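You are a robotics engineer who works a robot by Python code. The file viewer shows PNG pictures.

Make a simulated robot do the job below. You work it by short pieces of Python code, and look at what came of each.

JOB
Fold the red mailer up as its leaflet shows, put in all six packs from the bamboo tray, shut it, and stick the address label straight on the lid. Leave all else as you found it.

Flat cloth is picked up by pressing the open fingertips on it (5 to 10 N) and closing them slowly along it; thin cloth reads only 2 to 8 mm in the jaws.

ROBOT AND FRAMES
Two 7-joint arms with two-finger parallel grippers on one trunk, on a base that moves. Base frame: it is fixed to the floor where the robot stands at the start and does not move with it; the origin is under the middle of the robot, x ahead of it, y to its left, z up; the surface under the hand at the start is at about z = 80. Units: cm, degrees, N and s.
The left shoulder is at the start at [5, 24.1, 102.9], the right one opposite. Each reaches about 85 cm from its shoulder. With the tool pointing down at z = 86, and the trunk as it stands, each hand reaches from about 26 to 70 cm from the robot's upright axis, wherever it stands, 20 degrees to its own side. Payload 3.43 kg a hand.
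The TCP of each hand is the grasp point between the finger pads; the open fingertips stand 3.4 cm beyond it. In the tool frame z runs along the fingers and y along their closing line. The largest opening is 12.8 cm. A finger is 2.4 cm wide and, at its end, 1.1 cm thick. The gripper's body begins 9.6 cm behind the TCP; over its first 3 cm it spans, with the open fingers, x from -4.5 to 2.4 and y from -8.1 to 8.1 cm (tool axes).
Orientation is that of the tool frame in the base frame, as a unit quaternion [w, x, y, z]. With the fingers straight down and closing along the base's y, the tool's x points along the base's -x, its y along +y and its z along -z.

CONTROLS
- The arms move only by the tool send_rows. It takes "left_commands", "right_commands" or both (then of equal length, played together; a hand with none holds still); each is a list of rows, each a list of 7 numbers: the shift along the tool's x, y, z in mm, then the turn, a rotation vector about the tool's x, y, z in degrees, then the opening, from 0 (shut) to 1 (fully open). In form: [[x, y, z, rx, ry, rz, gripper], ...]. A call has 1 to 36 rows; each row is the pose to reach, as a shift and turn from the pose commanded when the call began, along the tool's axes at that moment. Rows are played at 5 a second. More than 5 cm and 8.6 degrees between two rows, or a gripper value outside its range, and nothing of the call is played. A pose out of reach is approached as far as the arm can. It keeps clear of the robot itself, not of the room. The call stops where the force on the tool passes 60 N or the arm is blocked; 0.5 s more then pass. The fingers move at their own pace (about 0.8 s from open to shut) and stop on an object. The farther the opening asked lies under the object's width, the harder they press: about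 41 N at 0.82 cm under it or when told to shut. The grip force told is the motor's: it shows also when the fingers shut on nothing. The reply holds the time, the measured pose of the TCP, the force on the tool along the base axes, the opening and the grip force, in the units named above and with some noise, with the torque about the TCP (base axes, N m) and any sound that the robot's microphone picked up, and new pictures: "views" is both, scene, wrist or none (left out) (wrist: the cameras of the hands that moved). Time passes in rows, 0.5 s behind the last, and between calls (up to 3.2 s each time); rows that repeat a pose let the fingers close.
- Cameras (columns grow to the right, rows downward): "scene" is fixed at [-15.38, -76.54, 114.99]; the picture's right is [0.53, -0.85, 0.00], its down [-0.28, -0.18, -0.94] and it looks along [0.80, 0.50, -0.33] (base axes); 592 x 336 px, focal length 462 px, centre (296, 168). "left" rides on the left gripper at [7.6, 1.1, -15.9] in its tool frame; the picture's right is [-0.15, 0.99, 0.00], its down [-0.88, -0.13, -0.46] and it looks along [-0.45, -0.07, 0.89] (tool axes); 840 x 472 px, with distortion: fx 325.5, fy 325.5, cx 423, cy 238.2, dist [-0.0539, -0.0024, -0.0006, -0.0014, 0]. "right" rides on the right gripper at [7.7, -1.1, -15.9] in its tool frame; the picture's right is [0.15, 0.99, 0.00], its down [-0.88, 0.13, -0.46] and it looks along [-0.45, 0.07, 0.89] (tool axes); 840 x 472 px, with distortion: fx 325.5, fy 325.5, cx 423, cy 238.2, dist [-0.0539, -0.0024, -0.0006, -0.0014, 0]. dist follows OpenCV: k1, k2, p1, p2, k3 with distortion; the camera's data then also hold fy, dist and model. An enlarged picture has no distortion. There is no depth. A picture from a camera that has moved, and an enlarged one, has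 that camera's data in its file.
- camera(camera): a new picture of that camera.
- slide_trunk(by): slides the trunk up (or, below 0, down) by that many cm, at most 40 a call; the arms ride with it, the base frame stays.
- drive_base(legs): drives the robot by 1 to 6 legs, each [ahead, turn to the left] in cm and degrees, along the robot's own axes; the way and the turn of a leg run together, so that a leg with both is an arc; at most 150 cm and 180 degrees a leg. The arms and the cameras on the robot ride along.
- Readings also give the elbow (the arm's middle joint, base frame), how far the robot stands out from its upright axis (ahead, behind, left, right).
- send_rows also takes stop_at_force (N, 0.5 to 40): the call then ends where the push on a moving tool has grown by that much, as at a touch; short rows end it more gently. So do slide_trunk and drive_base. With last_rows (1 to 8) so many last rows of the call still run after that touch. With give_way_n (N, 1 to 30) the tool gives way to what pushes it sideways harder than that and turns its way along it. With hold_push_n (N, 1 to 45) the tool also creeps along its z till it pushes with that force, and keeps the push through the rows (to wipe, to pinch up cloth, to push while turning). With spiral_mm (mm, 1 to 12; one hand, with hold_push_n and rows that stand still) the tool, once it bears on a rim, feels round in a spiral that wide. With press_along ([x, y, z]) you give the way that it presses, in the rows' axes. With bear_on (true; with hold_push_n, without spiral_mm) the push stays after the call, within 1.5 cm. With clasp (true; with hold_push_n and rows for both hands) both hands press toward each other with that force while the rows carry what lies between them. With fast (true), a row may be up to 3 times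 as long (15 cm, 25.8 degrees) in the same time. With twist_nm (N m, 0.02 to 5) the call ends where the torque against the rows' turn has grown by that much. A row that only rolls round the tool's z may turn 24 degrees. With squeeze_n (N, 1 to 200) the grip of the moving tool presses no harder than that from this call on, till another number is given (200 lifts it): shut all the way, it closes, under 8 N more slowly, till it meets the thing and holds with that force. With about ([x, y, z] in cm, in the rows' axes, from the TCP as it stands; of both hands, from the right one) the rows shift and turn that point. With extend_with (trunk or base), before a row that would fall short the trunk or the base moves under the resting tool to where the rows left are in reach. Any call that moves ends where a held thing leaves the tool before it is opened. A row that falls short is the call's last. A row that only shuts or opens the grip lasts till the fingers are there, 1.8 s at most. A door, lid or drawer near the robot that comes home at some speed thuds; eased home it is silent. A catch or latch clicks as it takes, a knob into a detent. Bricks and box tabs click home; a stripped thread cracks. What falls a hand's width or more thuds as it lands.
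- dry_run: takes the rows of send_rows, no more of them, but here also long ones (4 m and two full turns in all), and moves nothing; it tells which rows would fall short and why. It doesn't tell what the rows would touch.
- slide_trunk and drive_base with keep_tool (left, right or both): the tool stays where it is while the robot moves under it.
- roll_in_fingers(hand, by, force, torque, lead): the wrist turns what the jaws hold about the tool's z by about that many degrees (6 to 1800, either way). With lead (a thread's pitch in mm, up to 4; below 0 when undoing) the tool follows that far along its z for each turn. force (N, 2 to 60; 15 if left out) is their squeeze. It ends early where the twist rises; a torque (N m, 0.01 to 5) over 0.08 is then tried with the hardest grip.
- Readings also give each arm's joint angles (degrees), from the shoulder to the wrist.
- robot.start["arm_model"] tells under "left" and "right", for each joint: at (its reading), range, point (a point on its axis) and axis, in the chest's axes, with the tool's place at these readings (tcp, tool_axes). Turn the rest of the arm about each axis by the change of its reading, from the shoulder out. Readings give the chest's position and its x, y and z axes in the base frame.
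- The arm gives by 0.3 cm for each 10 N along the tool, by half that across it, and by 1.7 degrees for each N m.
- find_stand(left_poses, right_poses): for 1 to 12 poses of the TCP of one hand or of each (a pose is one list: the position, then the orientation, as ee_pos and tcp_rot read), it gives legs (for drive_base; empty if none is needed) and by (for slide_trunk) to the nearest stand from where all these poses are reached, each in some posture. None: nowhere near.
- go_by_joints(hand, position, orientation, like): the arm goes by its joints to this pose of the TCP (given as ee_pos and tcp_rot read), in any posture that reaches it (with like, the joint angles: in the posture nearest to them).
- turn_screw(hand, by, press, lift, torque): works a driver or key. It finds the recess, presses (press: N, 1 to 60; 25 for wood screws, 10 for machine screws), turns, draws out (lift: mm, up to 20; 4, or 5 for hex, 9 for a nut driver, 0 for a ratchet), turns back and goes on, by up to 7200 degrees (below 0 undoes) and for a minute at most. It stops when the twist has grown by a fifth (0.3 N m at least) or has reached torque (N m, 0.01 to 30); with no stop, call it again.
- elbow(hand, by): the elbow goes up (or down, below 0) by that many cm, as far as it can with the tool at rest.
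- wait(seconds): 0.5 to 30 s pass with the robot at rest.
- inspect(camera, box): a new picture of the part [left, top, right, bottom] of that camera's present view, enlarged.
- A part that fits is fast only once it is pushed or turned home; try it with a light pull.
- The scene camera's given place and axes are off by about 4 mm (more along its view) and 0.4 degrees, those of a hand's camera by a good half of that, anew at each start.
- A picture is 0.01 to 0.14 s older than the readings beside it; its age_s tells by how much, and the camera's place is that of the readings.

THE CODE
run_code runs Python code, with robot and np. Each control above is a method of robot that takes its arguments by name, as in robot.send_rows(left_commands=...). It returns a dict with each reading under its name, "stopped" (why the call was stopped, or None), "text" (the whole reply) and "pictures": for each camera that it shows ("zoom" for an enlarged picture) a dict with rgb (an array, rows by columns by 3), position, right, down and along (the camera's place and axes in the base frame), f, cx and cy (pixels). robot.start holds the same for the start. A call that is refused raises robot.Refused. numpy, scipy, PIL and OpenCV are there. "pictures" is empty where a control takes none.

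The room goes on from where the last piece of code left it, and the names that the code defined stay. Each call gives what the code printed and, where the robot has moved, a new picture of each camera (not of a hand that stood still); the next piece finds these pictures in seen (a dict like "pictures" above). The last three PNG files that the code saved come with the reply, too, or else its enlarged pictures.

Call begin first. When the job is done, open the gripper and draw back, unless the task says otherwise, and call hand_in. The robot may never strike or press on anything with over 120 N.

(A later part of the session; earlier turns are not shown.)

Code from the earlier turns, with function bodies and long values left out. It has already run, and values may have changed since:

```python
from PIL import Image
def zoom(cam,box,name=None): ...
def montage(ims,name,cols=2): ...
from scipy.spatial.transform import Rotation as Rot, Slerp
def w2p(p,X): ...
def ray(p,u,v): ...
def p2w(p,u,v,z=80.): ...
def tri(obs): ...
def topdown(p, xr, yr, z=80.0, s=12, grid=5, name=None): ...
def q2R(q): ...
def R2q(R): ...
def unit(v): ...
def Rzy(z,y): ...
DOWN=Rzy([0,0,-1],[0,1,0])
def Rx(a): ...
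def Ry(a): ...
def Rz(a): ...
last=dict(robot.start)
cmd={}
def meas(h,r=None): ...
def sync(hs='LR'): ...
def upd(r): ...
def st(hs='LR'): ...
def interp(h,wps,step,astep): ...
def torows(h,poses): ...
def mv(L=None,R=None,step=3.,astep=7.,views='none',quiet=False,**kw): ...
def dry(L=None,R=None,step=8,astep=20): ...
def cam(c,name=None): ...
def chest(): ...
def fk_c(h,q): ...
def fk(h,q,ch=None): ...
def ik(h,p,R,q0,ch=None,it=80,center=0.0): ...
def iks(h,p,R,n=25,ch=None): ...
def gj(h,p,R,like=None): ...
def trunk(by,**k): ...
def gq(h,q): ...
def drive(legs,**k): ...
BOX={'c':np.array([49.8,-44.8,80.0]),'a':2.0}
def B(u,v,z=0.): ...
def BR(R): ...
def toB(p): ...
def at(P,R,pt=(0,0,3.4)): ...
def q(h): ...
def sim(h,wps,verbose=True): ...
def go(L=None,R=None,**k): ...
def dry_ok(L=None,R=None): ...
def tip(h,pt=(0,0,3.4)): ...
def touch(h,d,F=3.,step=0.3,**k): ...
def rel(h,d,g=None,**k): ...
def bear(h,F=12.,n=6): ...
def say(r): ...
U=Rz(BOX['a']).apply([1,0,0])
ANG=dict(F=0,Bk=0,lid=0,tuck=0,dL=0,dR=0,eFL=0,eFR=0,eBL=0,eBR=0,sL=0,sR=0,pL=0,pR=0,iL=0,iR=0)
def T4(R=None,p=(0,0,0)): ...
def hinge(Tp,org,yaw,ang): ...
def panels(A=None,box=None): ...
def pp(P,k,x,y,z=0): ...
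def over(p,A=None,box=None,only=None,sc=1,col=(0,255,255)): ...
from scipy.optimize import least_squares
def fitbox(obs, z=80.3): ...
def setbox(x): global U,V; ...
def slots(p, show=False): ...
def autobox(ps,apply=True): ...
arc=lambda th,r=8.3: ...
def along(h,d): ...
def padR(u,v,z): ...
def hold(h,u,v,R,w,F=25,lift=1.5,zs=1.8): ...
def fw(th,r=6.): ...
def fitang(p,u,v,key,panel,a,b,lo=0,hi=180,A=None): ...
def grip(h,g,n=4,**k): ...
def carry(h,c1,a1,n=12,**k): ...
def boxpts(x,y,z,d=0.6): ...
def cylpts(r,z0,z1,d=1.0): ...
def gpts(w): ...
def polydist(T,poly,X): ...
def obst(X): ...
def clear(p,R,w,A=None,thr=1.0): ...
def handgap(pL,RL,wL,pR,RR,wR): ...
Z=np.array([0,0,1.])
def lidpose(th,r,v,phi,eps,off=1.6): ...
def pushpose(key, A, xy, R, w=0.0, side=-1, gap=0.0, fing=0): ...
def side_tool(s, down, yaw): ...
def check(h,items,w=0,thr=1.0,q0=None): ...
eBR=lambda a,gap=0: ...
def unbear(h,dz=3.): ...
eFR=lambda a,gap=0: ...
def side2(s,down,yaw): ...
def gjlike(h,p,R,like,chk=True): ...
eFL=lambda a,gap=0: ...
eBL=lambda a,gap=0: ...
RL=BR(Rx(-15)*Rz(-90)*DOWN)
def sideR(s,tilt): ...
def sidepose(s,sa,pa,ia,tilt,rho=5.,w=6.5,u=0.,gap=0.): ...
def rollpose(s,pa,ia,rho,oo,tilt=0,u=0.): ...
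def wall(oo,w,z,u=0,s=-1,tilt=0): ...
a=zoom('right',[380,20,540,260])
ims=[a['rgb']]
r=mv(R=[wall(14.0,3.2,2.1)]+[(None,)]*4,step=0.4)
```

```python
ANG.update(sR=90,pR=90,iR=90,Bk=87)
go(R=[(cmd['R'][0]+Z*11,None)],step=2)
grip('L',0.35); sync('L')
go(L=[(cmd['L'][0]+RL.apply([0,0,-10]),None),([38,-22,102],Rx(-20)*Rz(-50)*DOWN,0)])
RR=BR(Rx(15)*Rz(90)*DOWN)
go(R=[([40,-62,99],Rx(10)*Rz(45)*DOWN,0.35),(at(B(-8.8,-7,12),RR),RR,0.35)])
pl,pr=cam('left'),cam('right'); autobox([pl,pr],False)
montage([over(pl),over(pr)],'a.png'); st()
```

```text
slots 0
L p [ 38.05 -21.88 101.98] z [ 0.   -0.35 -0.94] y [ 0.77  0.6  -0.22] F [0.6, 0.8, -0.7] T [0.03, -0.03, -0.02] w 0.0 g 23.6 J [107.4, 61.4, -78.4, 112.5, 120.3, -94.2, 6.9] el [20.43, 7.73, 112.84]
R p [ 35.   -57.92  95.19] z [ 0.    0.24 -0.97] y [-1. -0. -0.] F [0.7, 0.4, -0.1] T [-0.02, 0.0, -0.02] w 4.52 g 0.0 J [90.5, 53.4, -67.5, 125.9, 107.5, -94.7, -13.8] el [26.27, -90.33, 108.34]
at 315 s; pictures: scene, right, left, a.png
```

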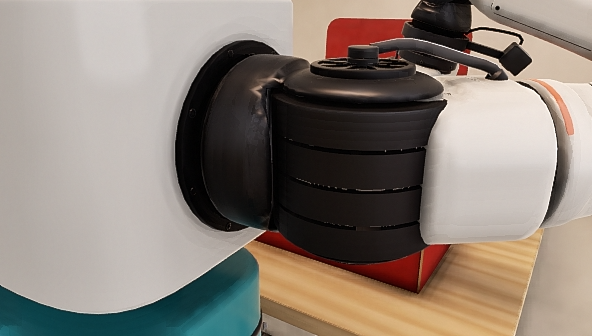

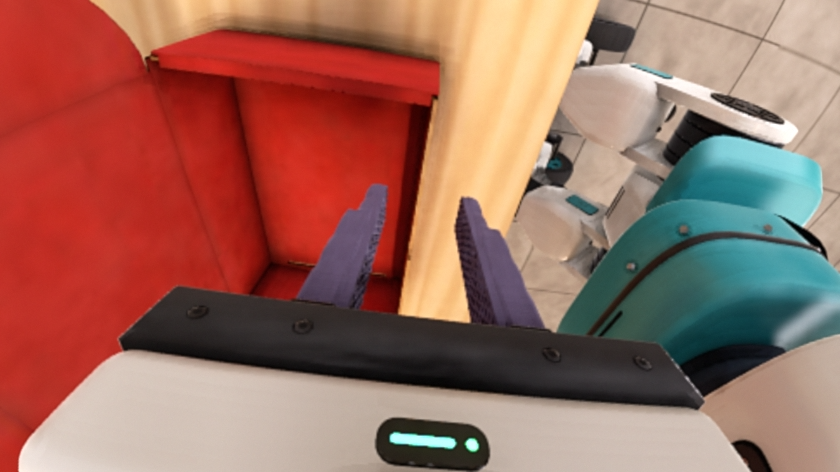

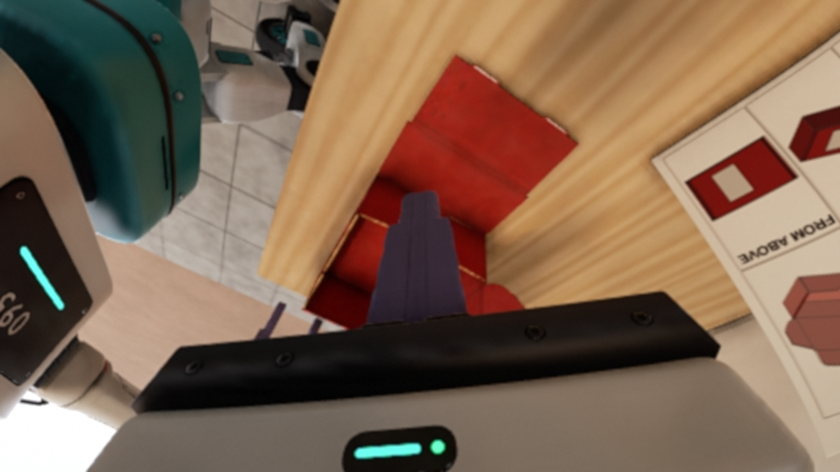

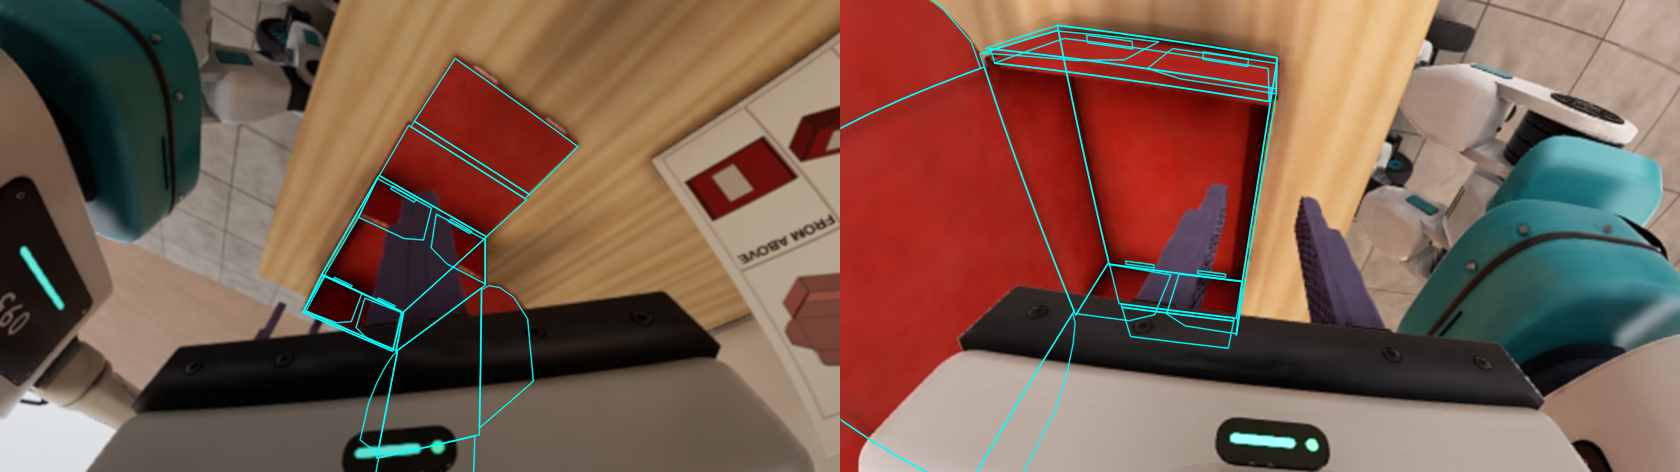

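```python
def fitpts(obs,keys=(),pose=True,apply=True):
    x0=([BOX['c'][0],BOX['c'][1],BOX['a']] if pose else [])+[ANG[k] for k in keys]
    def mk(x):
        box={'c':np.array([x[0],x[1],80.]),'a':x[2]} if pose else BOX
        return box,dict(zip(keys,x[3:] if pose else x))
    def f(x):
        box,A=mk(x); P=panels(A,box); r=[]
        for p,u,v,k,xyz in obs:
            o,d=ray(p,u,v); X=pp(P,k,*xyz)-o; r+=list(X-d*(X@d))
        return np.array(r)
    s=least_squares(f,x0); print('fit',s.x,'res',np.linalg.norm(s.fun.reshape(-1,3),axis=1))
    if apply:
        box,A=mk(s.x); ANG.update(A)
        if pose: setbox(s.x[:3])
    return s.x
go(R=[(at(B(-8.8,-6,3.5),RR),RR,0.35)],step=2)
grip('R',0,n=6,squeeze_n=45); st('R')
R0=sideR(1,55); FL=(0,-0.55,3.4)
sim('L',[(at(B(0,36,12),R0),R0,0),(at(B(0,34,3.0),R0),R0,0)]); dry(L=[(at(B(0,36,12),R0),R0,0),(at(B(0,34,3.0),R0),R0,0)])
pl,pr=cam('left'),cam('right')
z=zoom('left',[380,30,620,220]); Image.fromarray(over(z)).save('a.png')
```

```text
R p [ 35.17 -57.1   86.55] z [ 0.    0.24 -0.97] y [-1.  0. -0.] F [-0.5, -0.7, 0.6] T [-0.01, -0.04, -0.07] w 0.25 g 41.5 J [82.7, 54.7, -76.3, 129.4, 95.0, -85.2, -14.6] el [25.74, -91.11, 104.68]
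sim L [ 53.  72. -58.  87. 134. -78.   3.] minmargin 23 err 0.0 elbow [ 14.32  10.21 101.07] wrist [43.99  6.12 98.49]
dry 6 every row is in reach
at 319 s; pictures: scene, right, a.png
```

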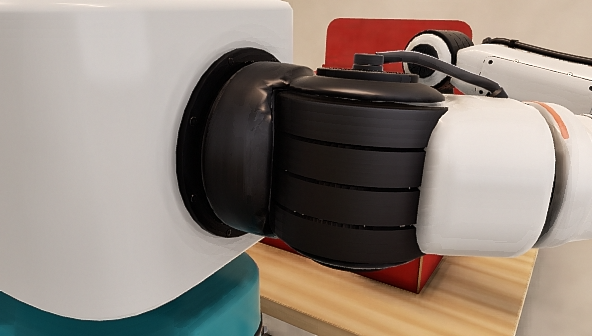

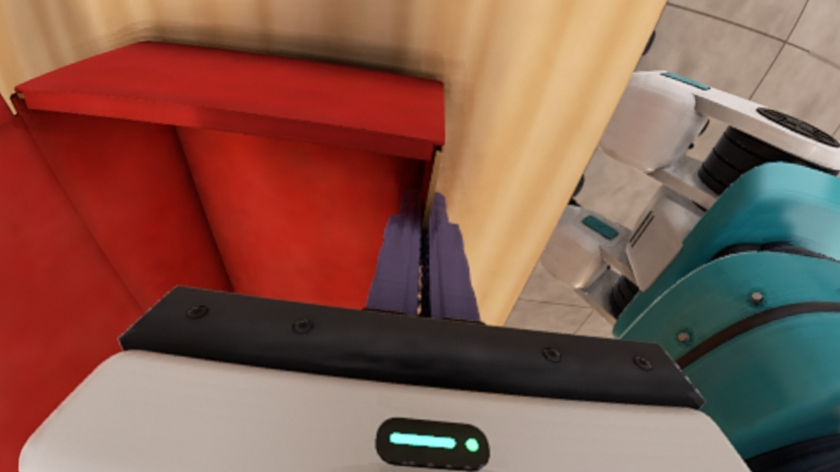

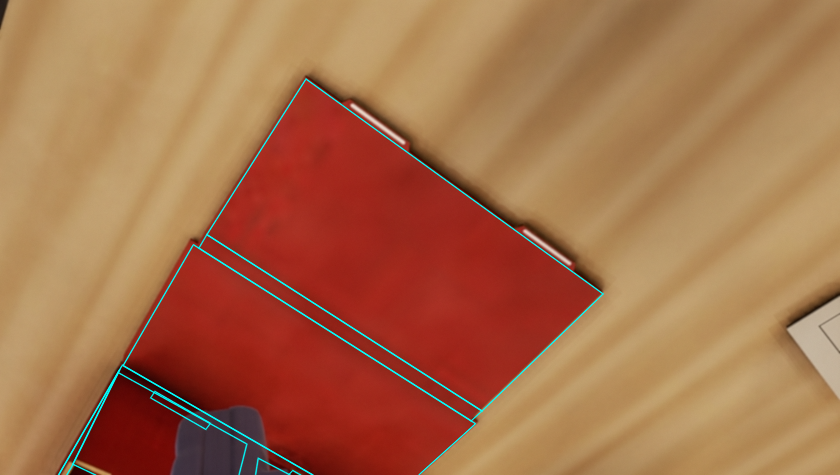

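```python
go(L=[(at(B(0,36,12),R0),R0,0),(at(B(0,34.5,3.0),R0),R0,0)])
pR0,RR0,_=cmd['R']; piv=B(0,-13.65,0)
def tilted(a):
    Q=Rot.from_rotvec(U*np.radians(a)); return (piv+Q.apply(pR0-piv),Q*RR0)
go(R=[tilted(a) for a in (2,4,6,8,10,12,14)]); st(); print(last['chest position'])
```

```text
L p [ 44.13 -12.87  84.98] z [-0.   -0.82 -0.57] y [-0.    0.57 -0.82] F [-0.2, -0.4, 0.1] T [0.0, 0.01, 0.01] w 0.0 g 23.5 J [77.4, 73.6, -90.0, 86.0, 144.0, -73.6, -3.6] el [15.05, 10.6, 105.02]
R p [ 35.1  -58.81  88.28] z [ 0.    0.47 -0.88] y [-1.  0.  0.] F [-0.2, -0.5, 0.0] T [-0.13, 0.08, 0.03] w 0.25 g 40.9 J [76.5, 68.6, -71.1, 129.8, 103.8, -73.4, -29.7] el [19.03, -95.02, 104.94]
[0.49, -43.2, 107.2]
at 323 s; pictures: scene, right, left
```

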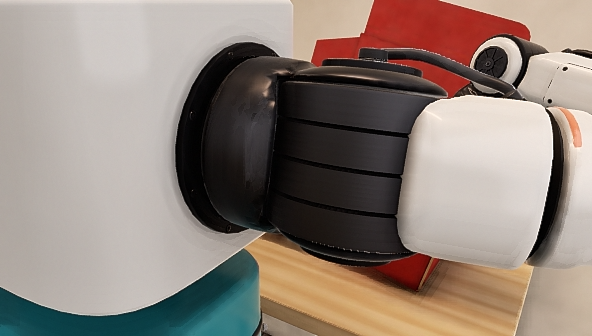

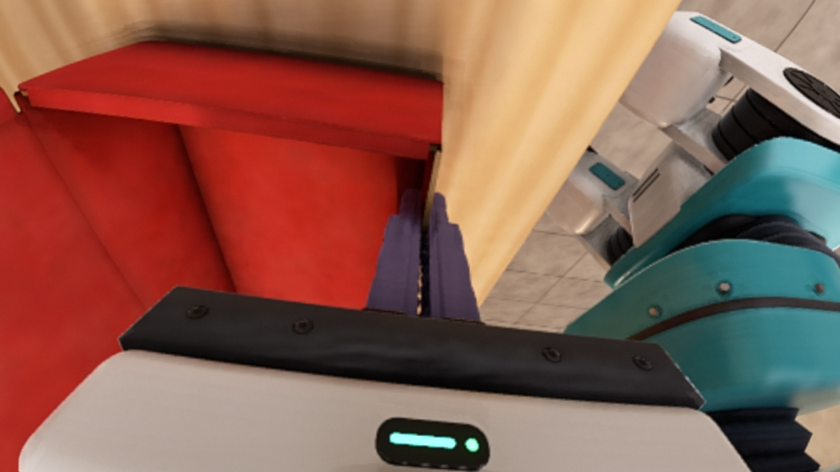

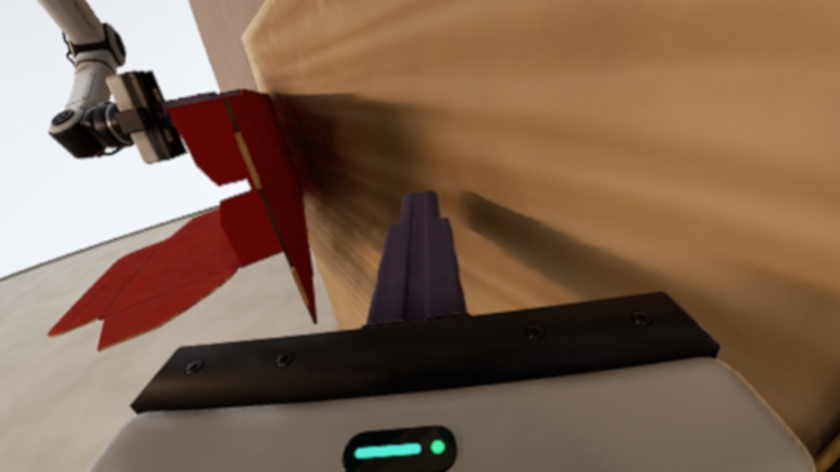

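```python
w_,A=sidepose(1,22,6,6,55,w=0); print(toB(w_[0]+w_[1].apply([0,0,3.4])))
go(L=[(at(B(0,26,3.0),R0),R0,0),w_],step=2)
go(R=[tilted(a) for a in (12,10,8,6,4,2,0)]); st()
go(L=[sidepose(1,32,8,8,55,w=0)[0],sidepose(1,45,10,10,52,w=0)[0]],step=1.2)
w_,A=sidepose(1,50,10,10,50,w=0)
pl,pr=cam('left'),cam('right'); montage([over(pl,A),over(pr,A)],'a.png')
```

```text
[ 0.   26.63  5.51]
L p [ 43.86 -20.79  87.38] z [-0.01 -0.82 -0.57] y [ 0.    0.57 -0.82] F [-1.2, -0.2, -1.0] T [0.02, 0.01, -0.03] w 0.0 g 23.9 J [81.3, 71.0, -90.5, 97.9, 140.8, -64.0, 8.7] el [16.22, 10.02, 105.21]
R p [ 35.19 -57.09  86.7 ] z [ 0.01  0.25 -0.97] y [-1.   -0.   -0.01] F [0.6, 0.4, 0.8] T [0.33, -0.14, -0.03] w 0.25 g 41.5 J [81.4, 55.0, -75.4, 129.8, 94.4, -85.0, -14.7] el [25.38, -91.1, 104.92]
at 329 s; pictures: scene, right, left, a.png
```

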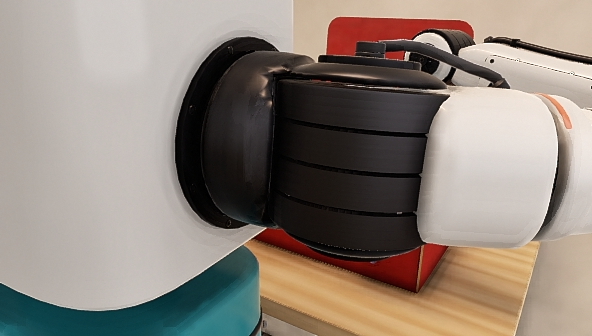

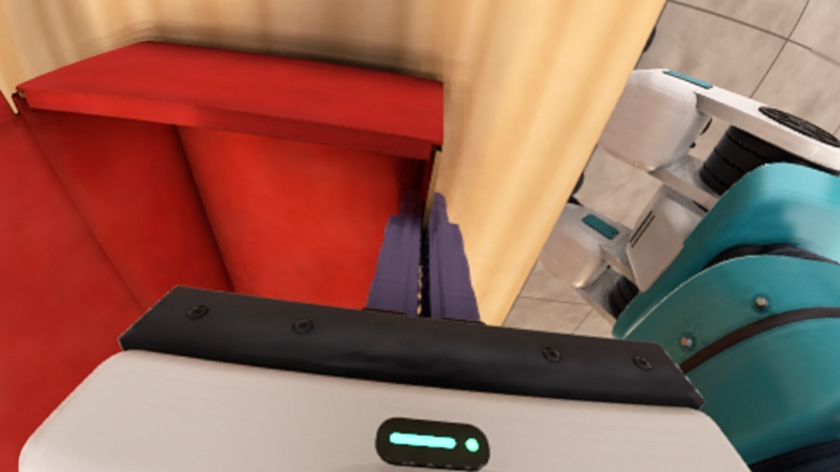

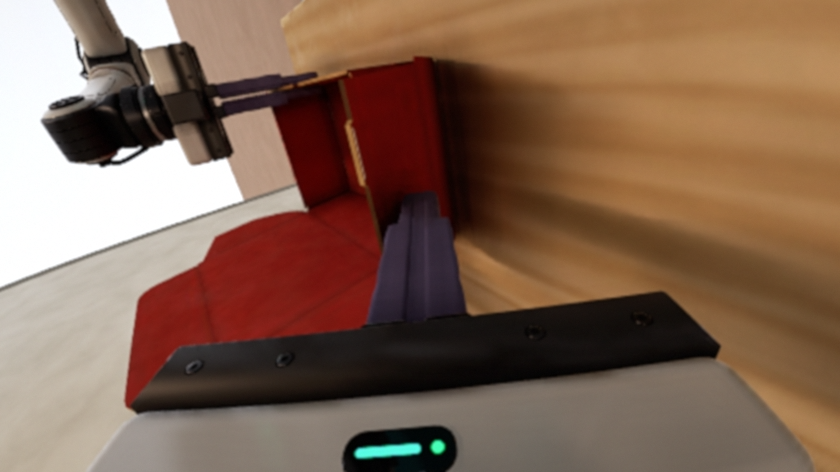

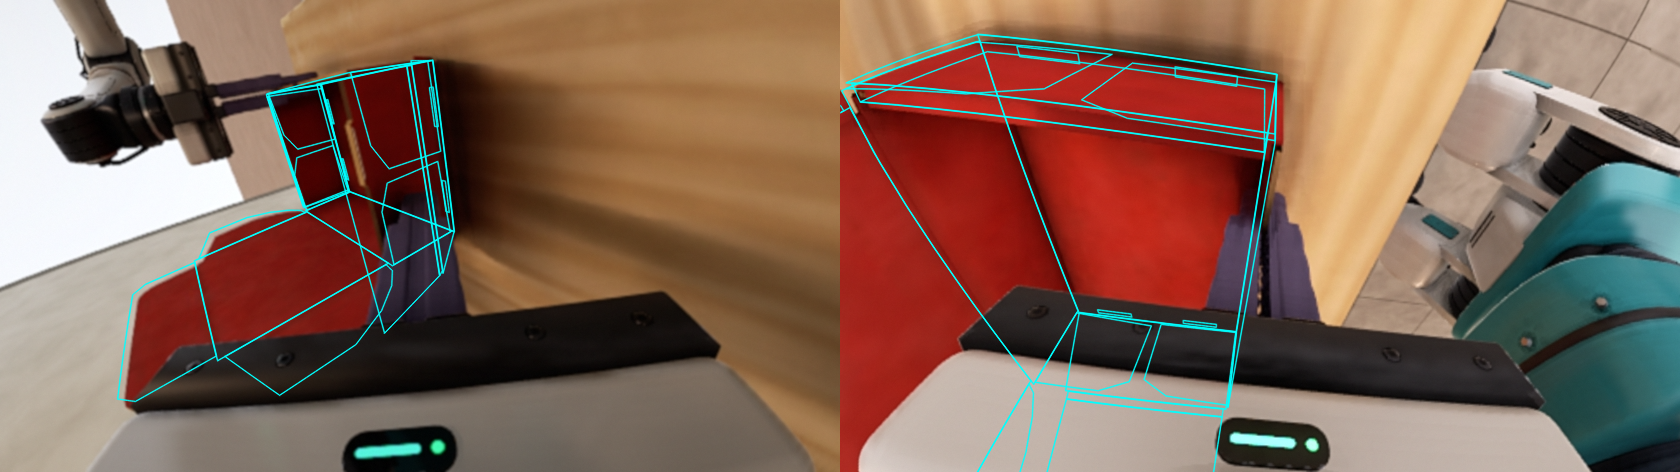

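```python
wp=[]
for i,w in enumerate(np.linspace(0,6.5,8)[1:]):
    wp+=[sidepose(1,52+i*3,11+i*0.3,11+i*0.3,50-i,w=w)[0],(None,)]
go(L=wp,step=1.2,squeeze_n=28); st('L')
ims=[over(cam('left'),dict(sL=72,pL=13,iL=13),only=['sL','pL','iL','base','F'])]
for ks in ([(80,14,14,40),(90,15,15,35),(90,22,22,28)],[(90,30,30,18),(90,38,38,10),(90,45,45,3)]):
    go(L=[sidepose(1,*k)[0] for k in ks],step=1.0); st(); ims.append(over(cam('left'),sidepose(1,*ks[-1])[1],only=['sL','pL','iL','base','F']))
montage(ims,'a.png')
```

```text
L p [ 43.81 -28.72  93.65] z [ 0.   -0.7  -0.71] y [ 0.    0.71 -0.7 ] F [1.1, 1.3, 1.3] T [-0.04, 0.0, 0.04] w 6.52 g 0.0 J [94.6, 61.4, -90.3, 107.1, 127.1, -62.7, 37.3] el [21.16, 7.61, 108.81]
L p [ 44.09 -35.19  94.44] z [ 0.   -0.47 -0.88] y [-0.    0.88 -0.47] F [0.8, 2.7, -0.2] T [0.04, -0.02, -0.01] w 6.48 g 0.0 J [107.3, 43.0, -96.6, 105.8, 117.3, -67.3, 59.0] el [28.02, 1.18, 113.94]
R p [ 35.04 -57.11  86.76] z [ 0.    0.24 -0.97] y [-1.    0.01 -0.  ] F [0.2, -2.5, -0.6] T [0.08, 0.05, -0.18] w 0.25 g 41.1 J [81.3, 54.7, -74.8, 129.5, 94.7, -85.8, -14.4] el [25.57, -91.22, 104.85]
L p [ 43.8  -38.33  92.74] z [-0.   -0.05 -1.  ] y [-0.    1.   -0.05] F [-0.4, 0.0, 2.1] T [-0.05, 0.03, -0.09] w 6.52 g 0.1 J [113.5, 20.4, -103.0, 95.9, 112.6, -80.9, 70.8] el [32.37, -9.46, 118.88]
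R p [ 35.04 -57.1   86.73] z [ 0.    0.24 -0.97] y [-1.  0. -0.] F [-0.2, -0.6, -1.6] T [-0.06, 0.0, -0.16] w 0.25 g 40.6 J [81.0, 54.5, -75.2, 129.5, 94.1, -85.7, -14.4] el [25.64, -90.86, 104.8]
at 336 s; pictures: scene, left, a.png
```

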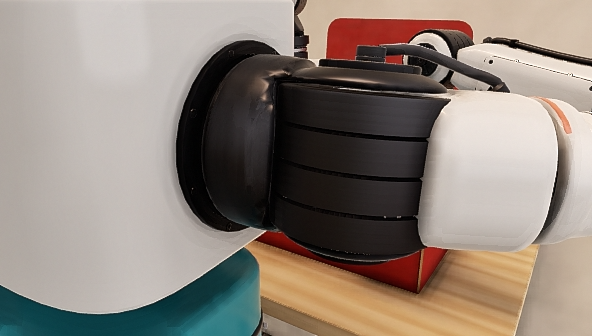

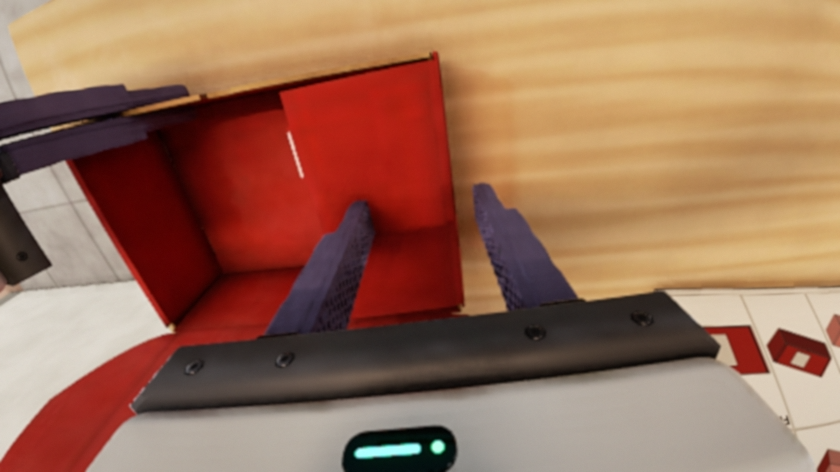

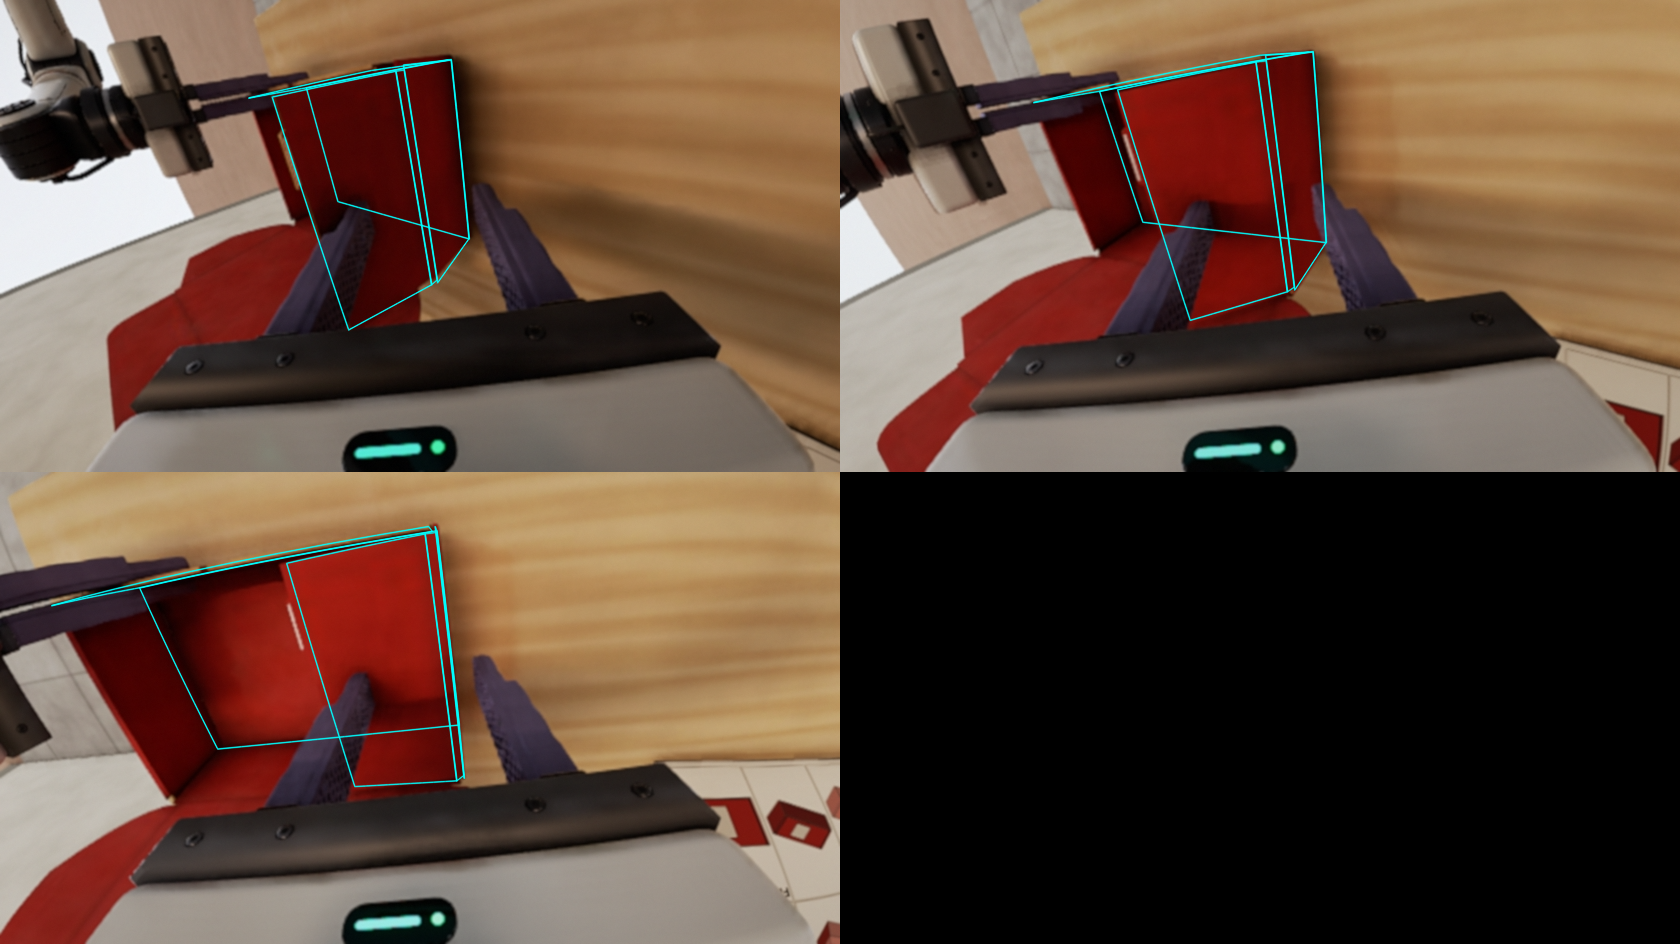

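```python
KL=[(50,50,4.9,15.0),(56,56,5.0,14.9),(62,62,5.3,14.7),(68,68,5.7,14.4),(74,74,6.1,14.1),(79,79,6.4,13.9)]
ims=[]
for k in KL:
    w_=rollpose(1,*k); go(L=[w_[0],(None,),(None,)],step=0.6,quiet=False); print(k,last['left_force'],last['left_width'],last['left_finger_force'],last['right_force'],toB(tip('L')))
    if k in (KL[2],KL[-1]): ims.append(over(zoom('left',[230,20,550,320]),w_[1],only=['sL','pL','iL']))
montage(ims,'a.png')
```

```text
(50, 50, 4.9, 15.0) [-1.4, 0.3, 2.2] 6.53 0.3 [0.9, -0.7, -1.9] [-0.04 11.69  8.58]
(56, 56, 5.0, 14.9) [-0.6, -0.4, 2.2] 6.52 0.4 [0.1, 0.9, -1.5] [ 0.02 11.48  7.64]
(62, 62, 5.3, 14.7) [0.1, 0.4, 2.7] 6.14 0.1 [0.0, -0.2, -2.1] [-0.07 11.43  6.38]
(68, 68, 5.7, 14.4) [0.1, -1.6, 2.5] 5.65 0.6 [0.4, -0.5, -1.8] [-0.21 11.49  5.34]
(74, 74, 6.1, 14.1) [0.1, -1.7, 0.8] 4.8 1.1 [0.8, 0.9, -0.3] [-0.13 11.54  4.08]
(79, 79, 6.4, 13.9) [0.9, 1.7, 2.4] 3.61 2.8 [-0.6, -1.2, -1.1] [-0.1  11.91  3.14]
at 343 s; pictures: scene, left, a.png
```

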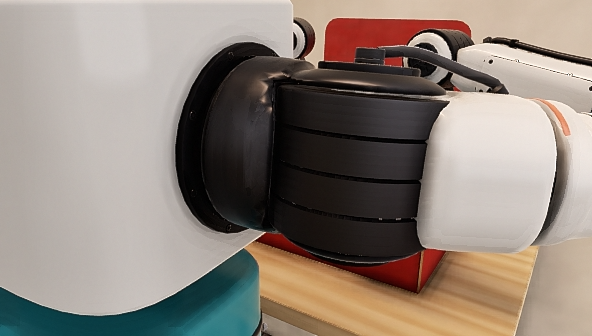

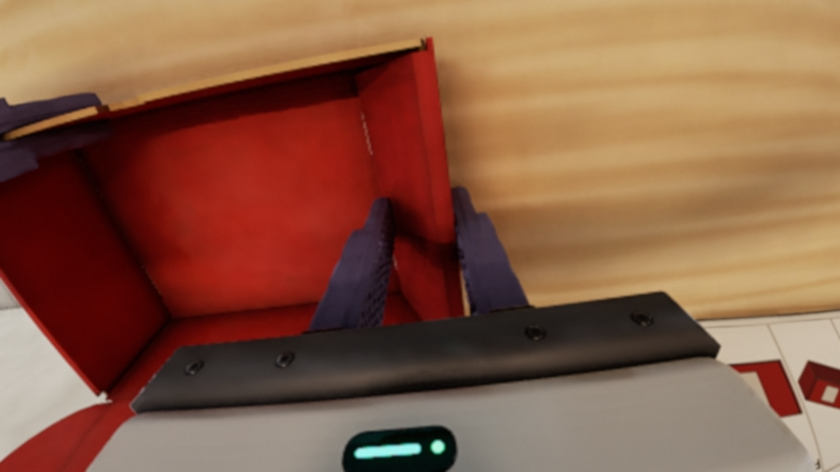

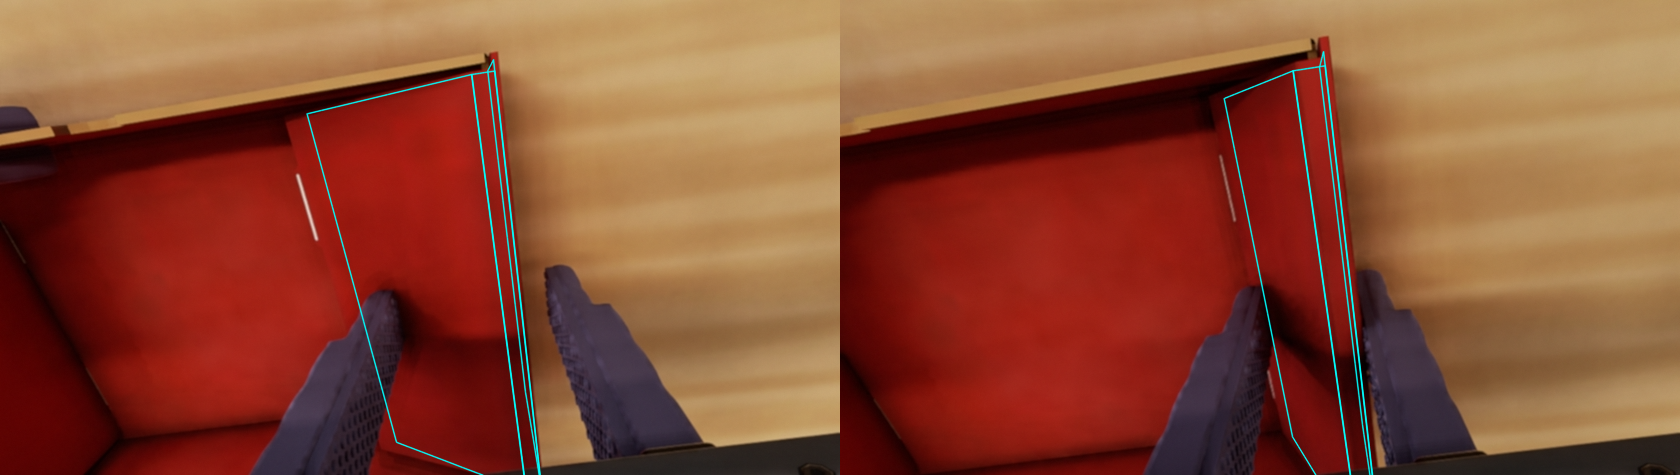

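```python
for oo,w,z in ((14.0,3.2,2.0),(13.95,2.7,1.8),(13.9,2.2,1.9),(13.85,1.75,2.0),(13.8,1.3,2.1),(13.6,0.8,2.2)):
    r=mv(L=[wall(oo,w,z,s=1)]+[(None,)]*3,step=0.4,squeeze_n=28); print(w,last['left_force'],last['left_width'],last['left_finger_force'],last['right_force'],toB(tip('L')))
zoom('left',[300,20,500,260],'a.png');
```

```text
3.2 [0.7, -1.1, 0.5] 3.17 0.2 [0.1, 1.2, -1.6] [ 0.1  12.19  2.02]
2.7 [-0.3, -2.5, 2.4] 2.9 8.5 [0.4, 2.2, -2.7] [-0.08 12.25  1.8 ]
2.2 [0.3, -3.7, 1.7] 2.59 20.2 [0.3, 1.8, -1.8] [-0.2  12.49  1.88]
1.75 [-1.1, -3.0, 1.0] 2.32 21.4 [1.0, 3.8, -2.3] [-0.07 12.69  2.03]
1.3 [-0.5, -3.0, 0.6] 2.04 21.4 [0.2, 3.7, -1.3] [-0.06 12.9   2.15]
0.8 [0.3, -3.5, 0.2] 1.95 21.9 [1.4, 3.1, -1.1] [-0.07 12.93  2.14]
at 349 s; pictures: scene, left, a.png
```

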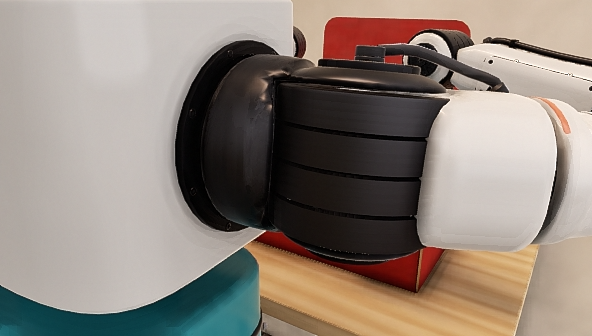

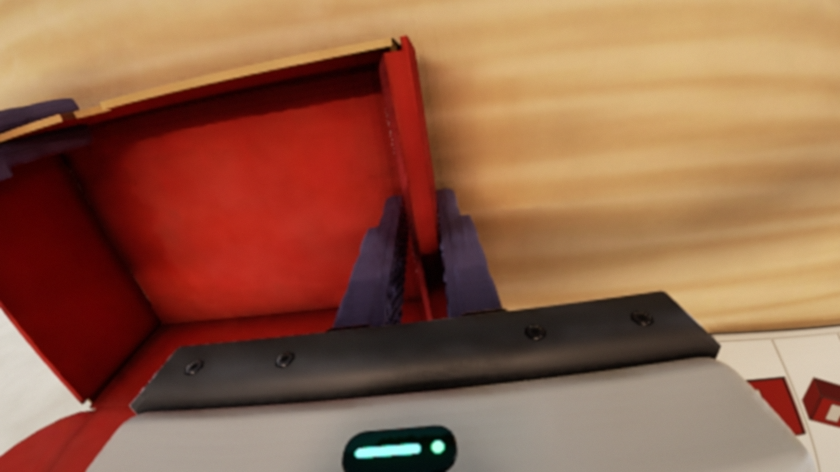

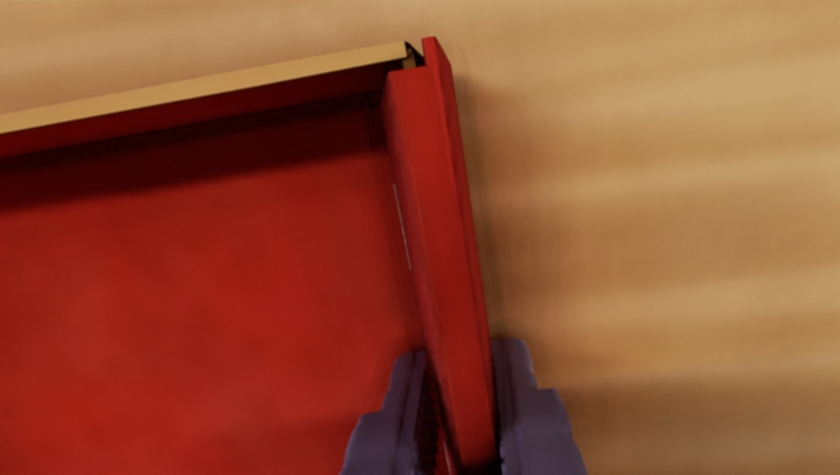

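```python
for rep in range(3):
    w0=last['left_width']
    mv(L=[wall(14.05,w0+0.6,1.8,s=1)]+[(None,)]*3,step=0.4); print('open',last['left_force'],last['left_width'],last['left_finger_force'])
    for oo,w,z in ((13.85,w0-0.2,1.9),(13.6,0.8,2.1)):
        r=mv(L=[wall(oo,max(w,0.8),z,s=1)]+[(None,)]*4,step=0.4,squeeze_n=30); print(w,last['left_force'],last['left_width'],last['left_finger_force'],last['right_force'],toB(tip('L')))
    if last['left_width']<1.1: break
zoom('left',[300,20,500,260],'a.png');
```

```text
open [0.6, 0.1, -0.4] 2.72 0.0
1.75 [0.8, -0.2, 0.4] 1.99 8.2 [-0.2, 0.6, -0.9] [-0.11 12.81  1.98]
0.8 [1.7, 1.6, -1.5] 1.18 18.0 [-0.1, -2.5, -0.3] [-0.03 13.08  1.96]
open [-0.4, -0.4, 0.0] 1.73 0.0
0.98 [-0.2, -1.0, -0.6] 1.09 7.1 [-0.2, 0.0, 0.0] [-0.14 13.1   1.89]
0.8 [1.2, 1.8, -1.6] 0.91 13.6 [-1.7, -3.2, 0.1] [-0.11 13.15  2.09]
at 356 s; pictures: scene, left, a.png
```

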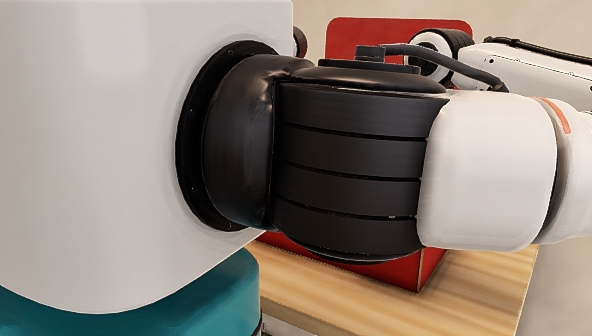

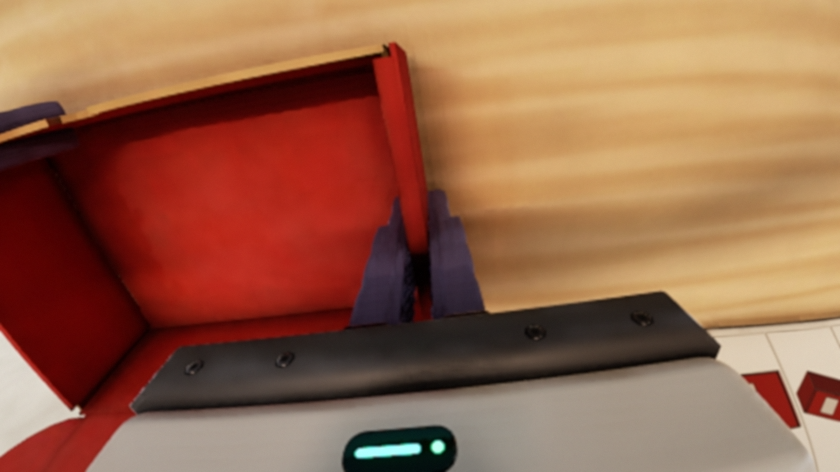

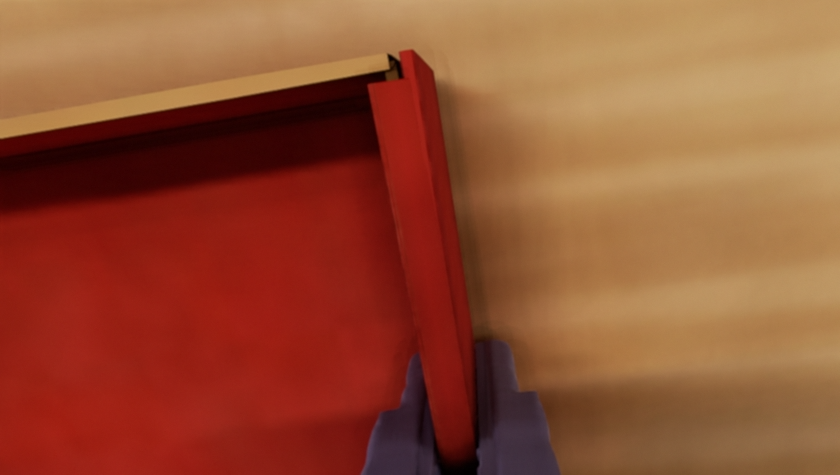

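```python
r=mv(L=[(cmd['L'][0],None,0)]*5,squeeze_n=28); print(last['left_force'],last['left_width'],last['left_finger_force'])
r=mv(L=[wall(14.3,3.2,2.1,s=1)]+[(None,)]*4,step=0.4); print(last['left_force'],last['left_width'],last['left_finger_force'])
zoom('left',[300,20,500,260],'a.png');
```

```text
[1.6, 3.6, -2.7] 0.87 27.2
[0.4, -0.1, -0.6] 3.17 0.0
at 359 s; pictures: scene, left, a.png
```

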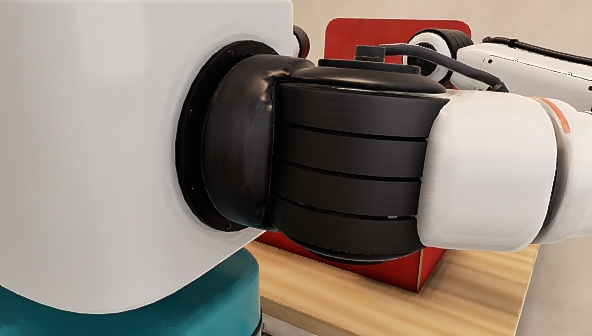

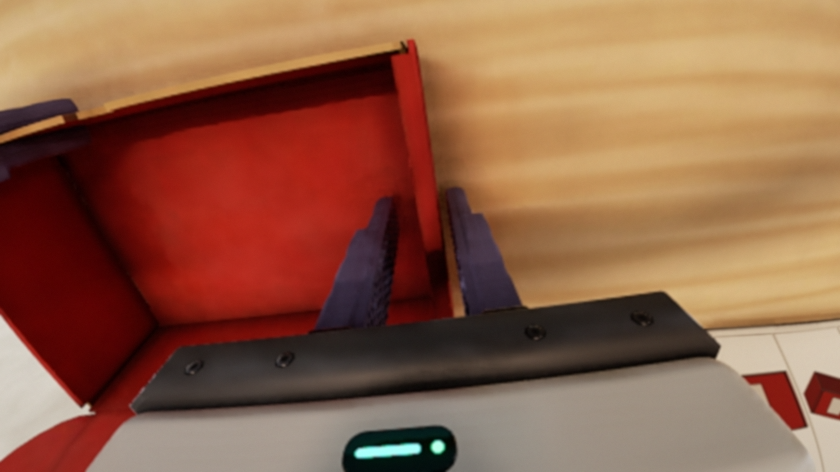

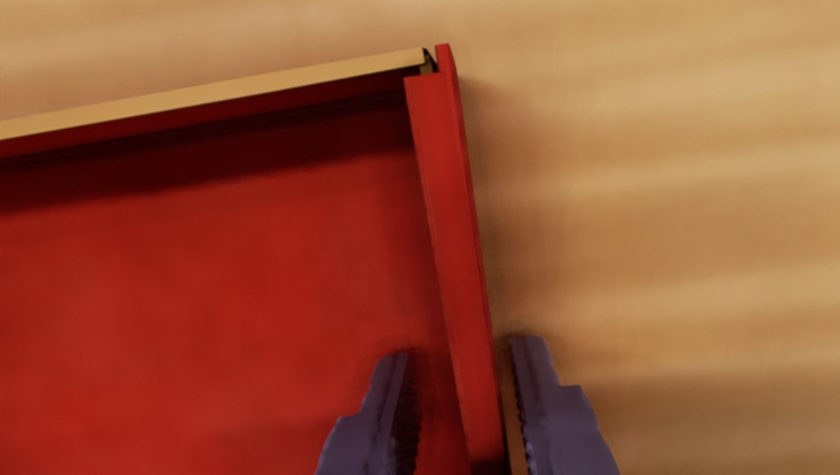

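```python
ANG.update(sL=90,pL=90,iL=90,Bk=88)
go(L=[(cmd['L'][0]+Z*10,None)],step=2,quiet=False)
grip('R',0.35,quiet=False); sync('R')
go(R=[(cmd['R'][0]+RR.apply([0,0,-10]),None),([38,-72,101],None)],quiet=False)
go(L=[(at(B(-1,0,11),BR(DOWN)),BR(DOWN),1.0)],quiet=False)
pl=cam('left'); ims=[over(pl)]
for s in (1,-1):
    uv=w2p(pl,np.array([B(-8.6,s*12.5,0.3),B(8.6,s*12.5,0.3),B(-8.6,s*13,8.6)])); print(uv)
    ims.append(zoom('left',[uv[:2,0].min()-40,max(0,uv[:2,1].min()-10),uv[:2,0].max()+40,uv[:2,1].max()+10])['rgb'])
montage(ims,'a.png')
```

```text
[[561.75  52.83]
 [556.24 238.16]
 [622.09  44.83]]
[[268.81 100.09]
 [323.64 267.38]
 [206.79 111.8 ]]
at 366 s; pictures: scene, right, left, a.png
```

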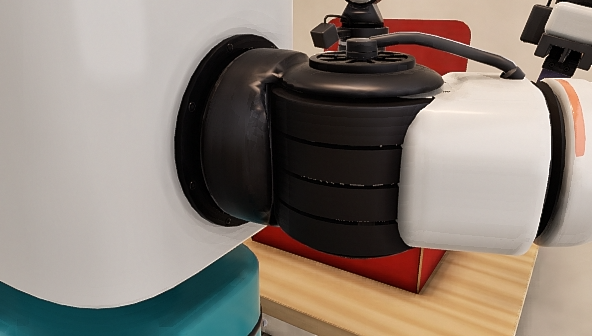

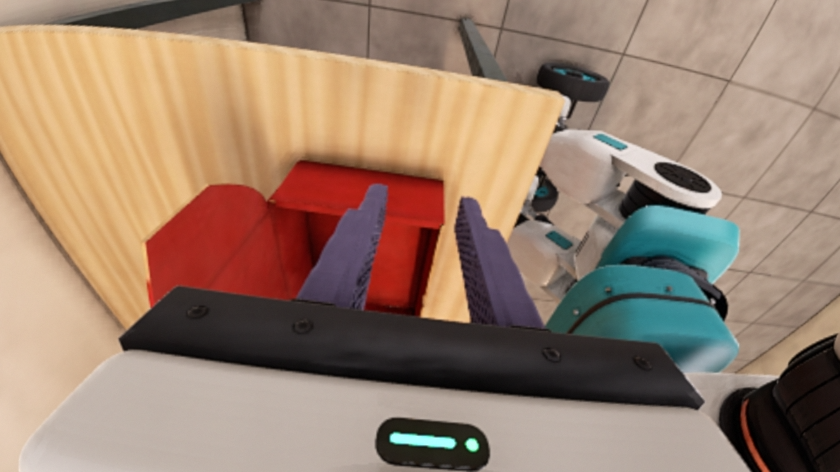

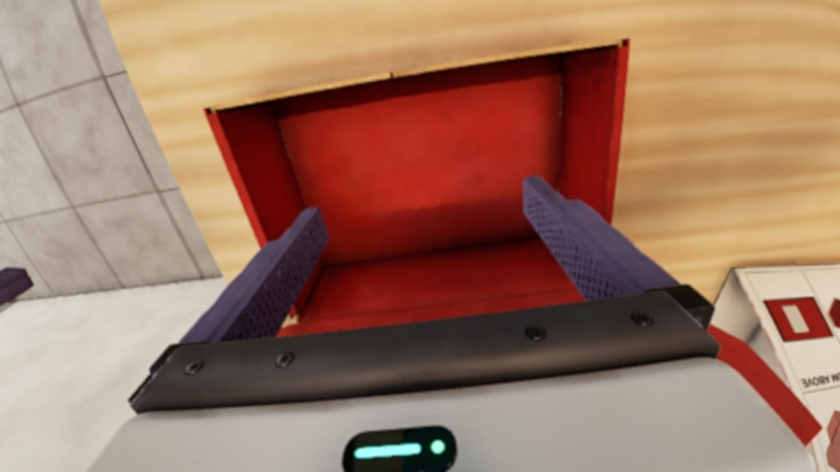

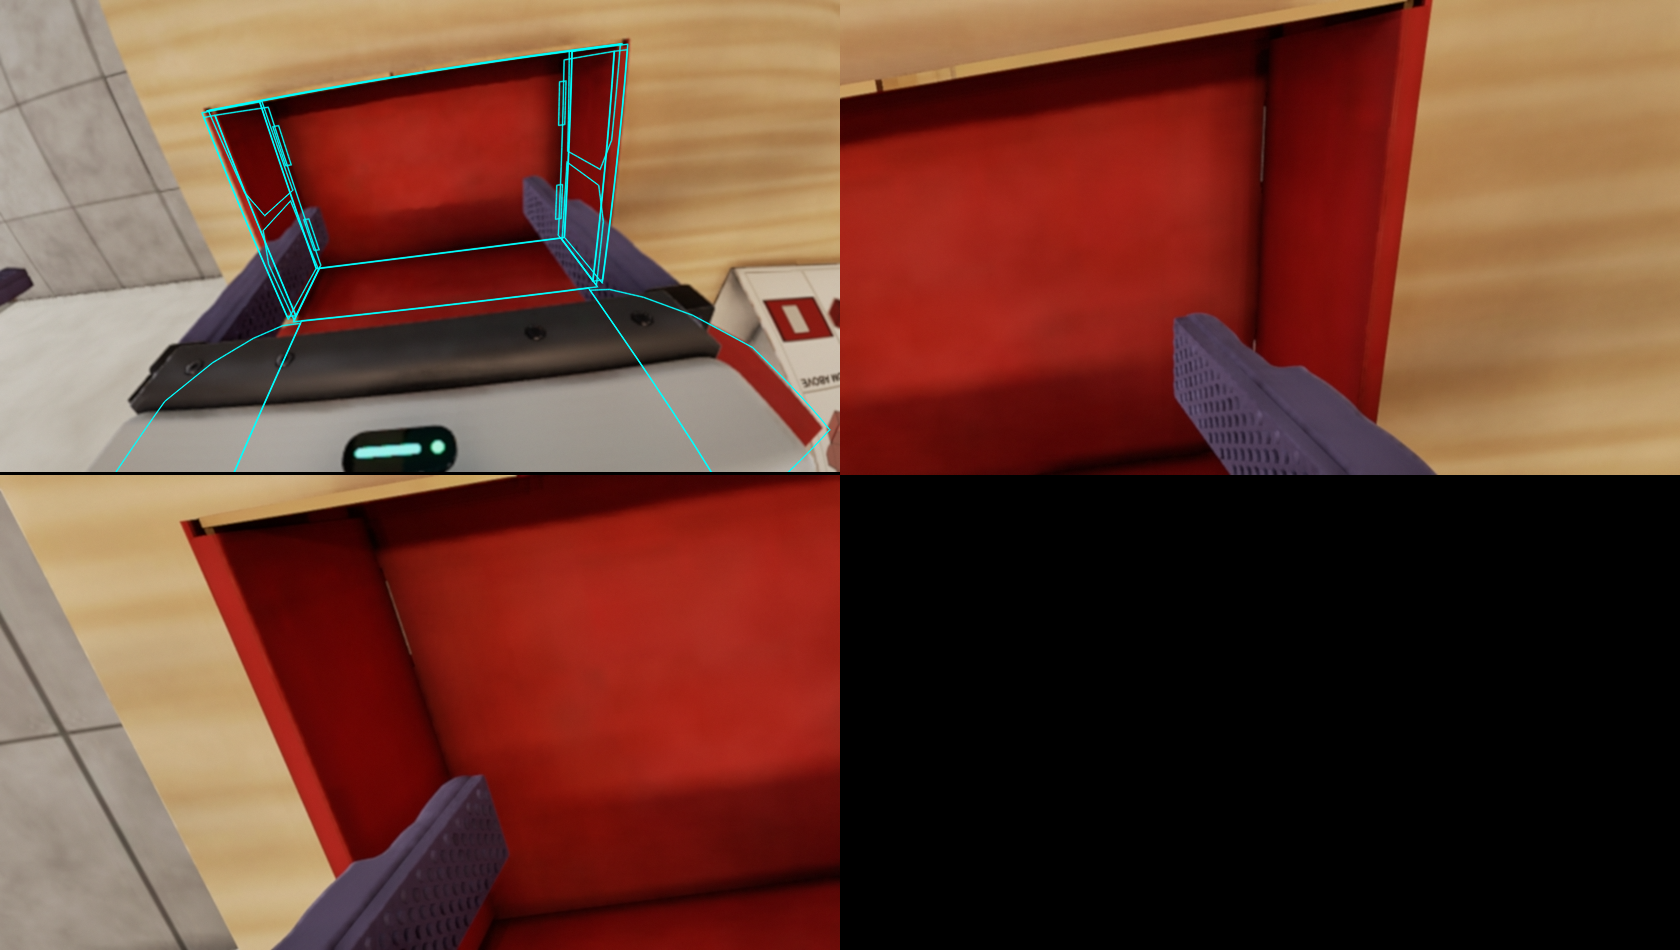

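```python
ims=[]
for s,vv in ((1,-6),(-1,6)):
    go(L=[(at(B(0,vv,10.5),BR(DOWN)),BR(DOWN),0)],quiet=False)
    pl=cam('left')
    for uu in (-4.6,4.6):
        c=w2p(pl,B(uu,s*12.5,0.3)); ims.append(zoom('left',[c[0]-60,c[1]-34,c[0]+60,c[1]+34])['rgb'])
montage([np.clip(i*1.8,0,255).astype(np.uint8) for i in ims],'a.png')
```

```text
at 369 s; pictures: scene, left, a.png
```

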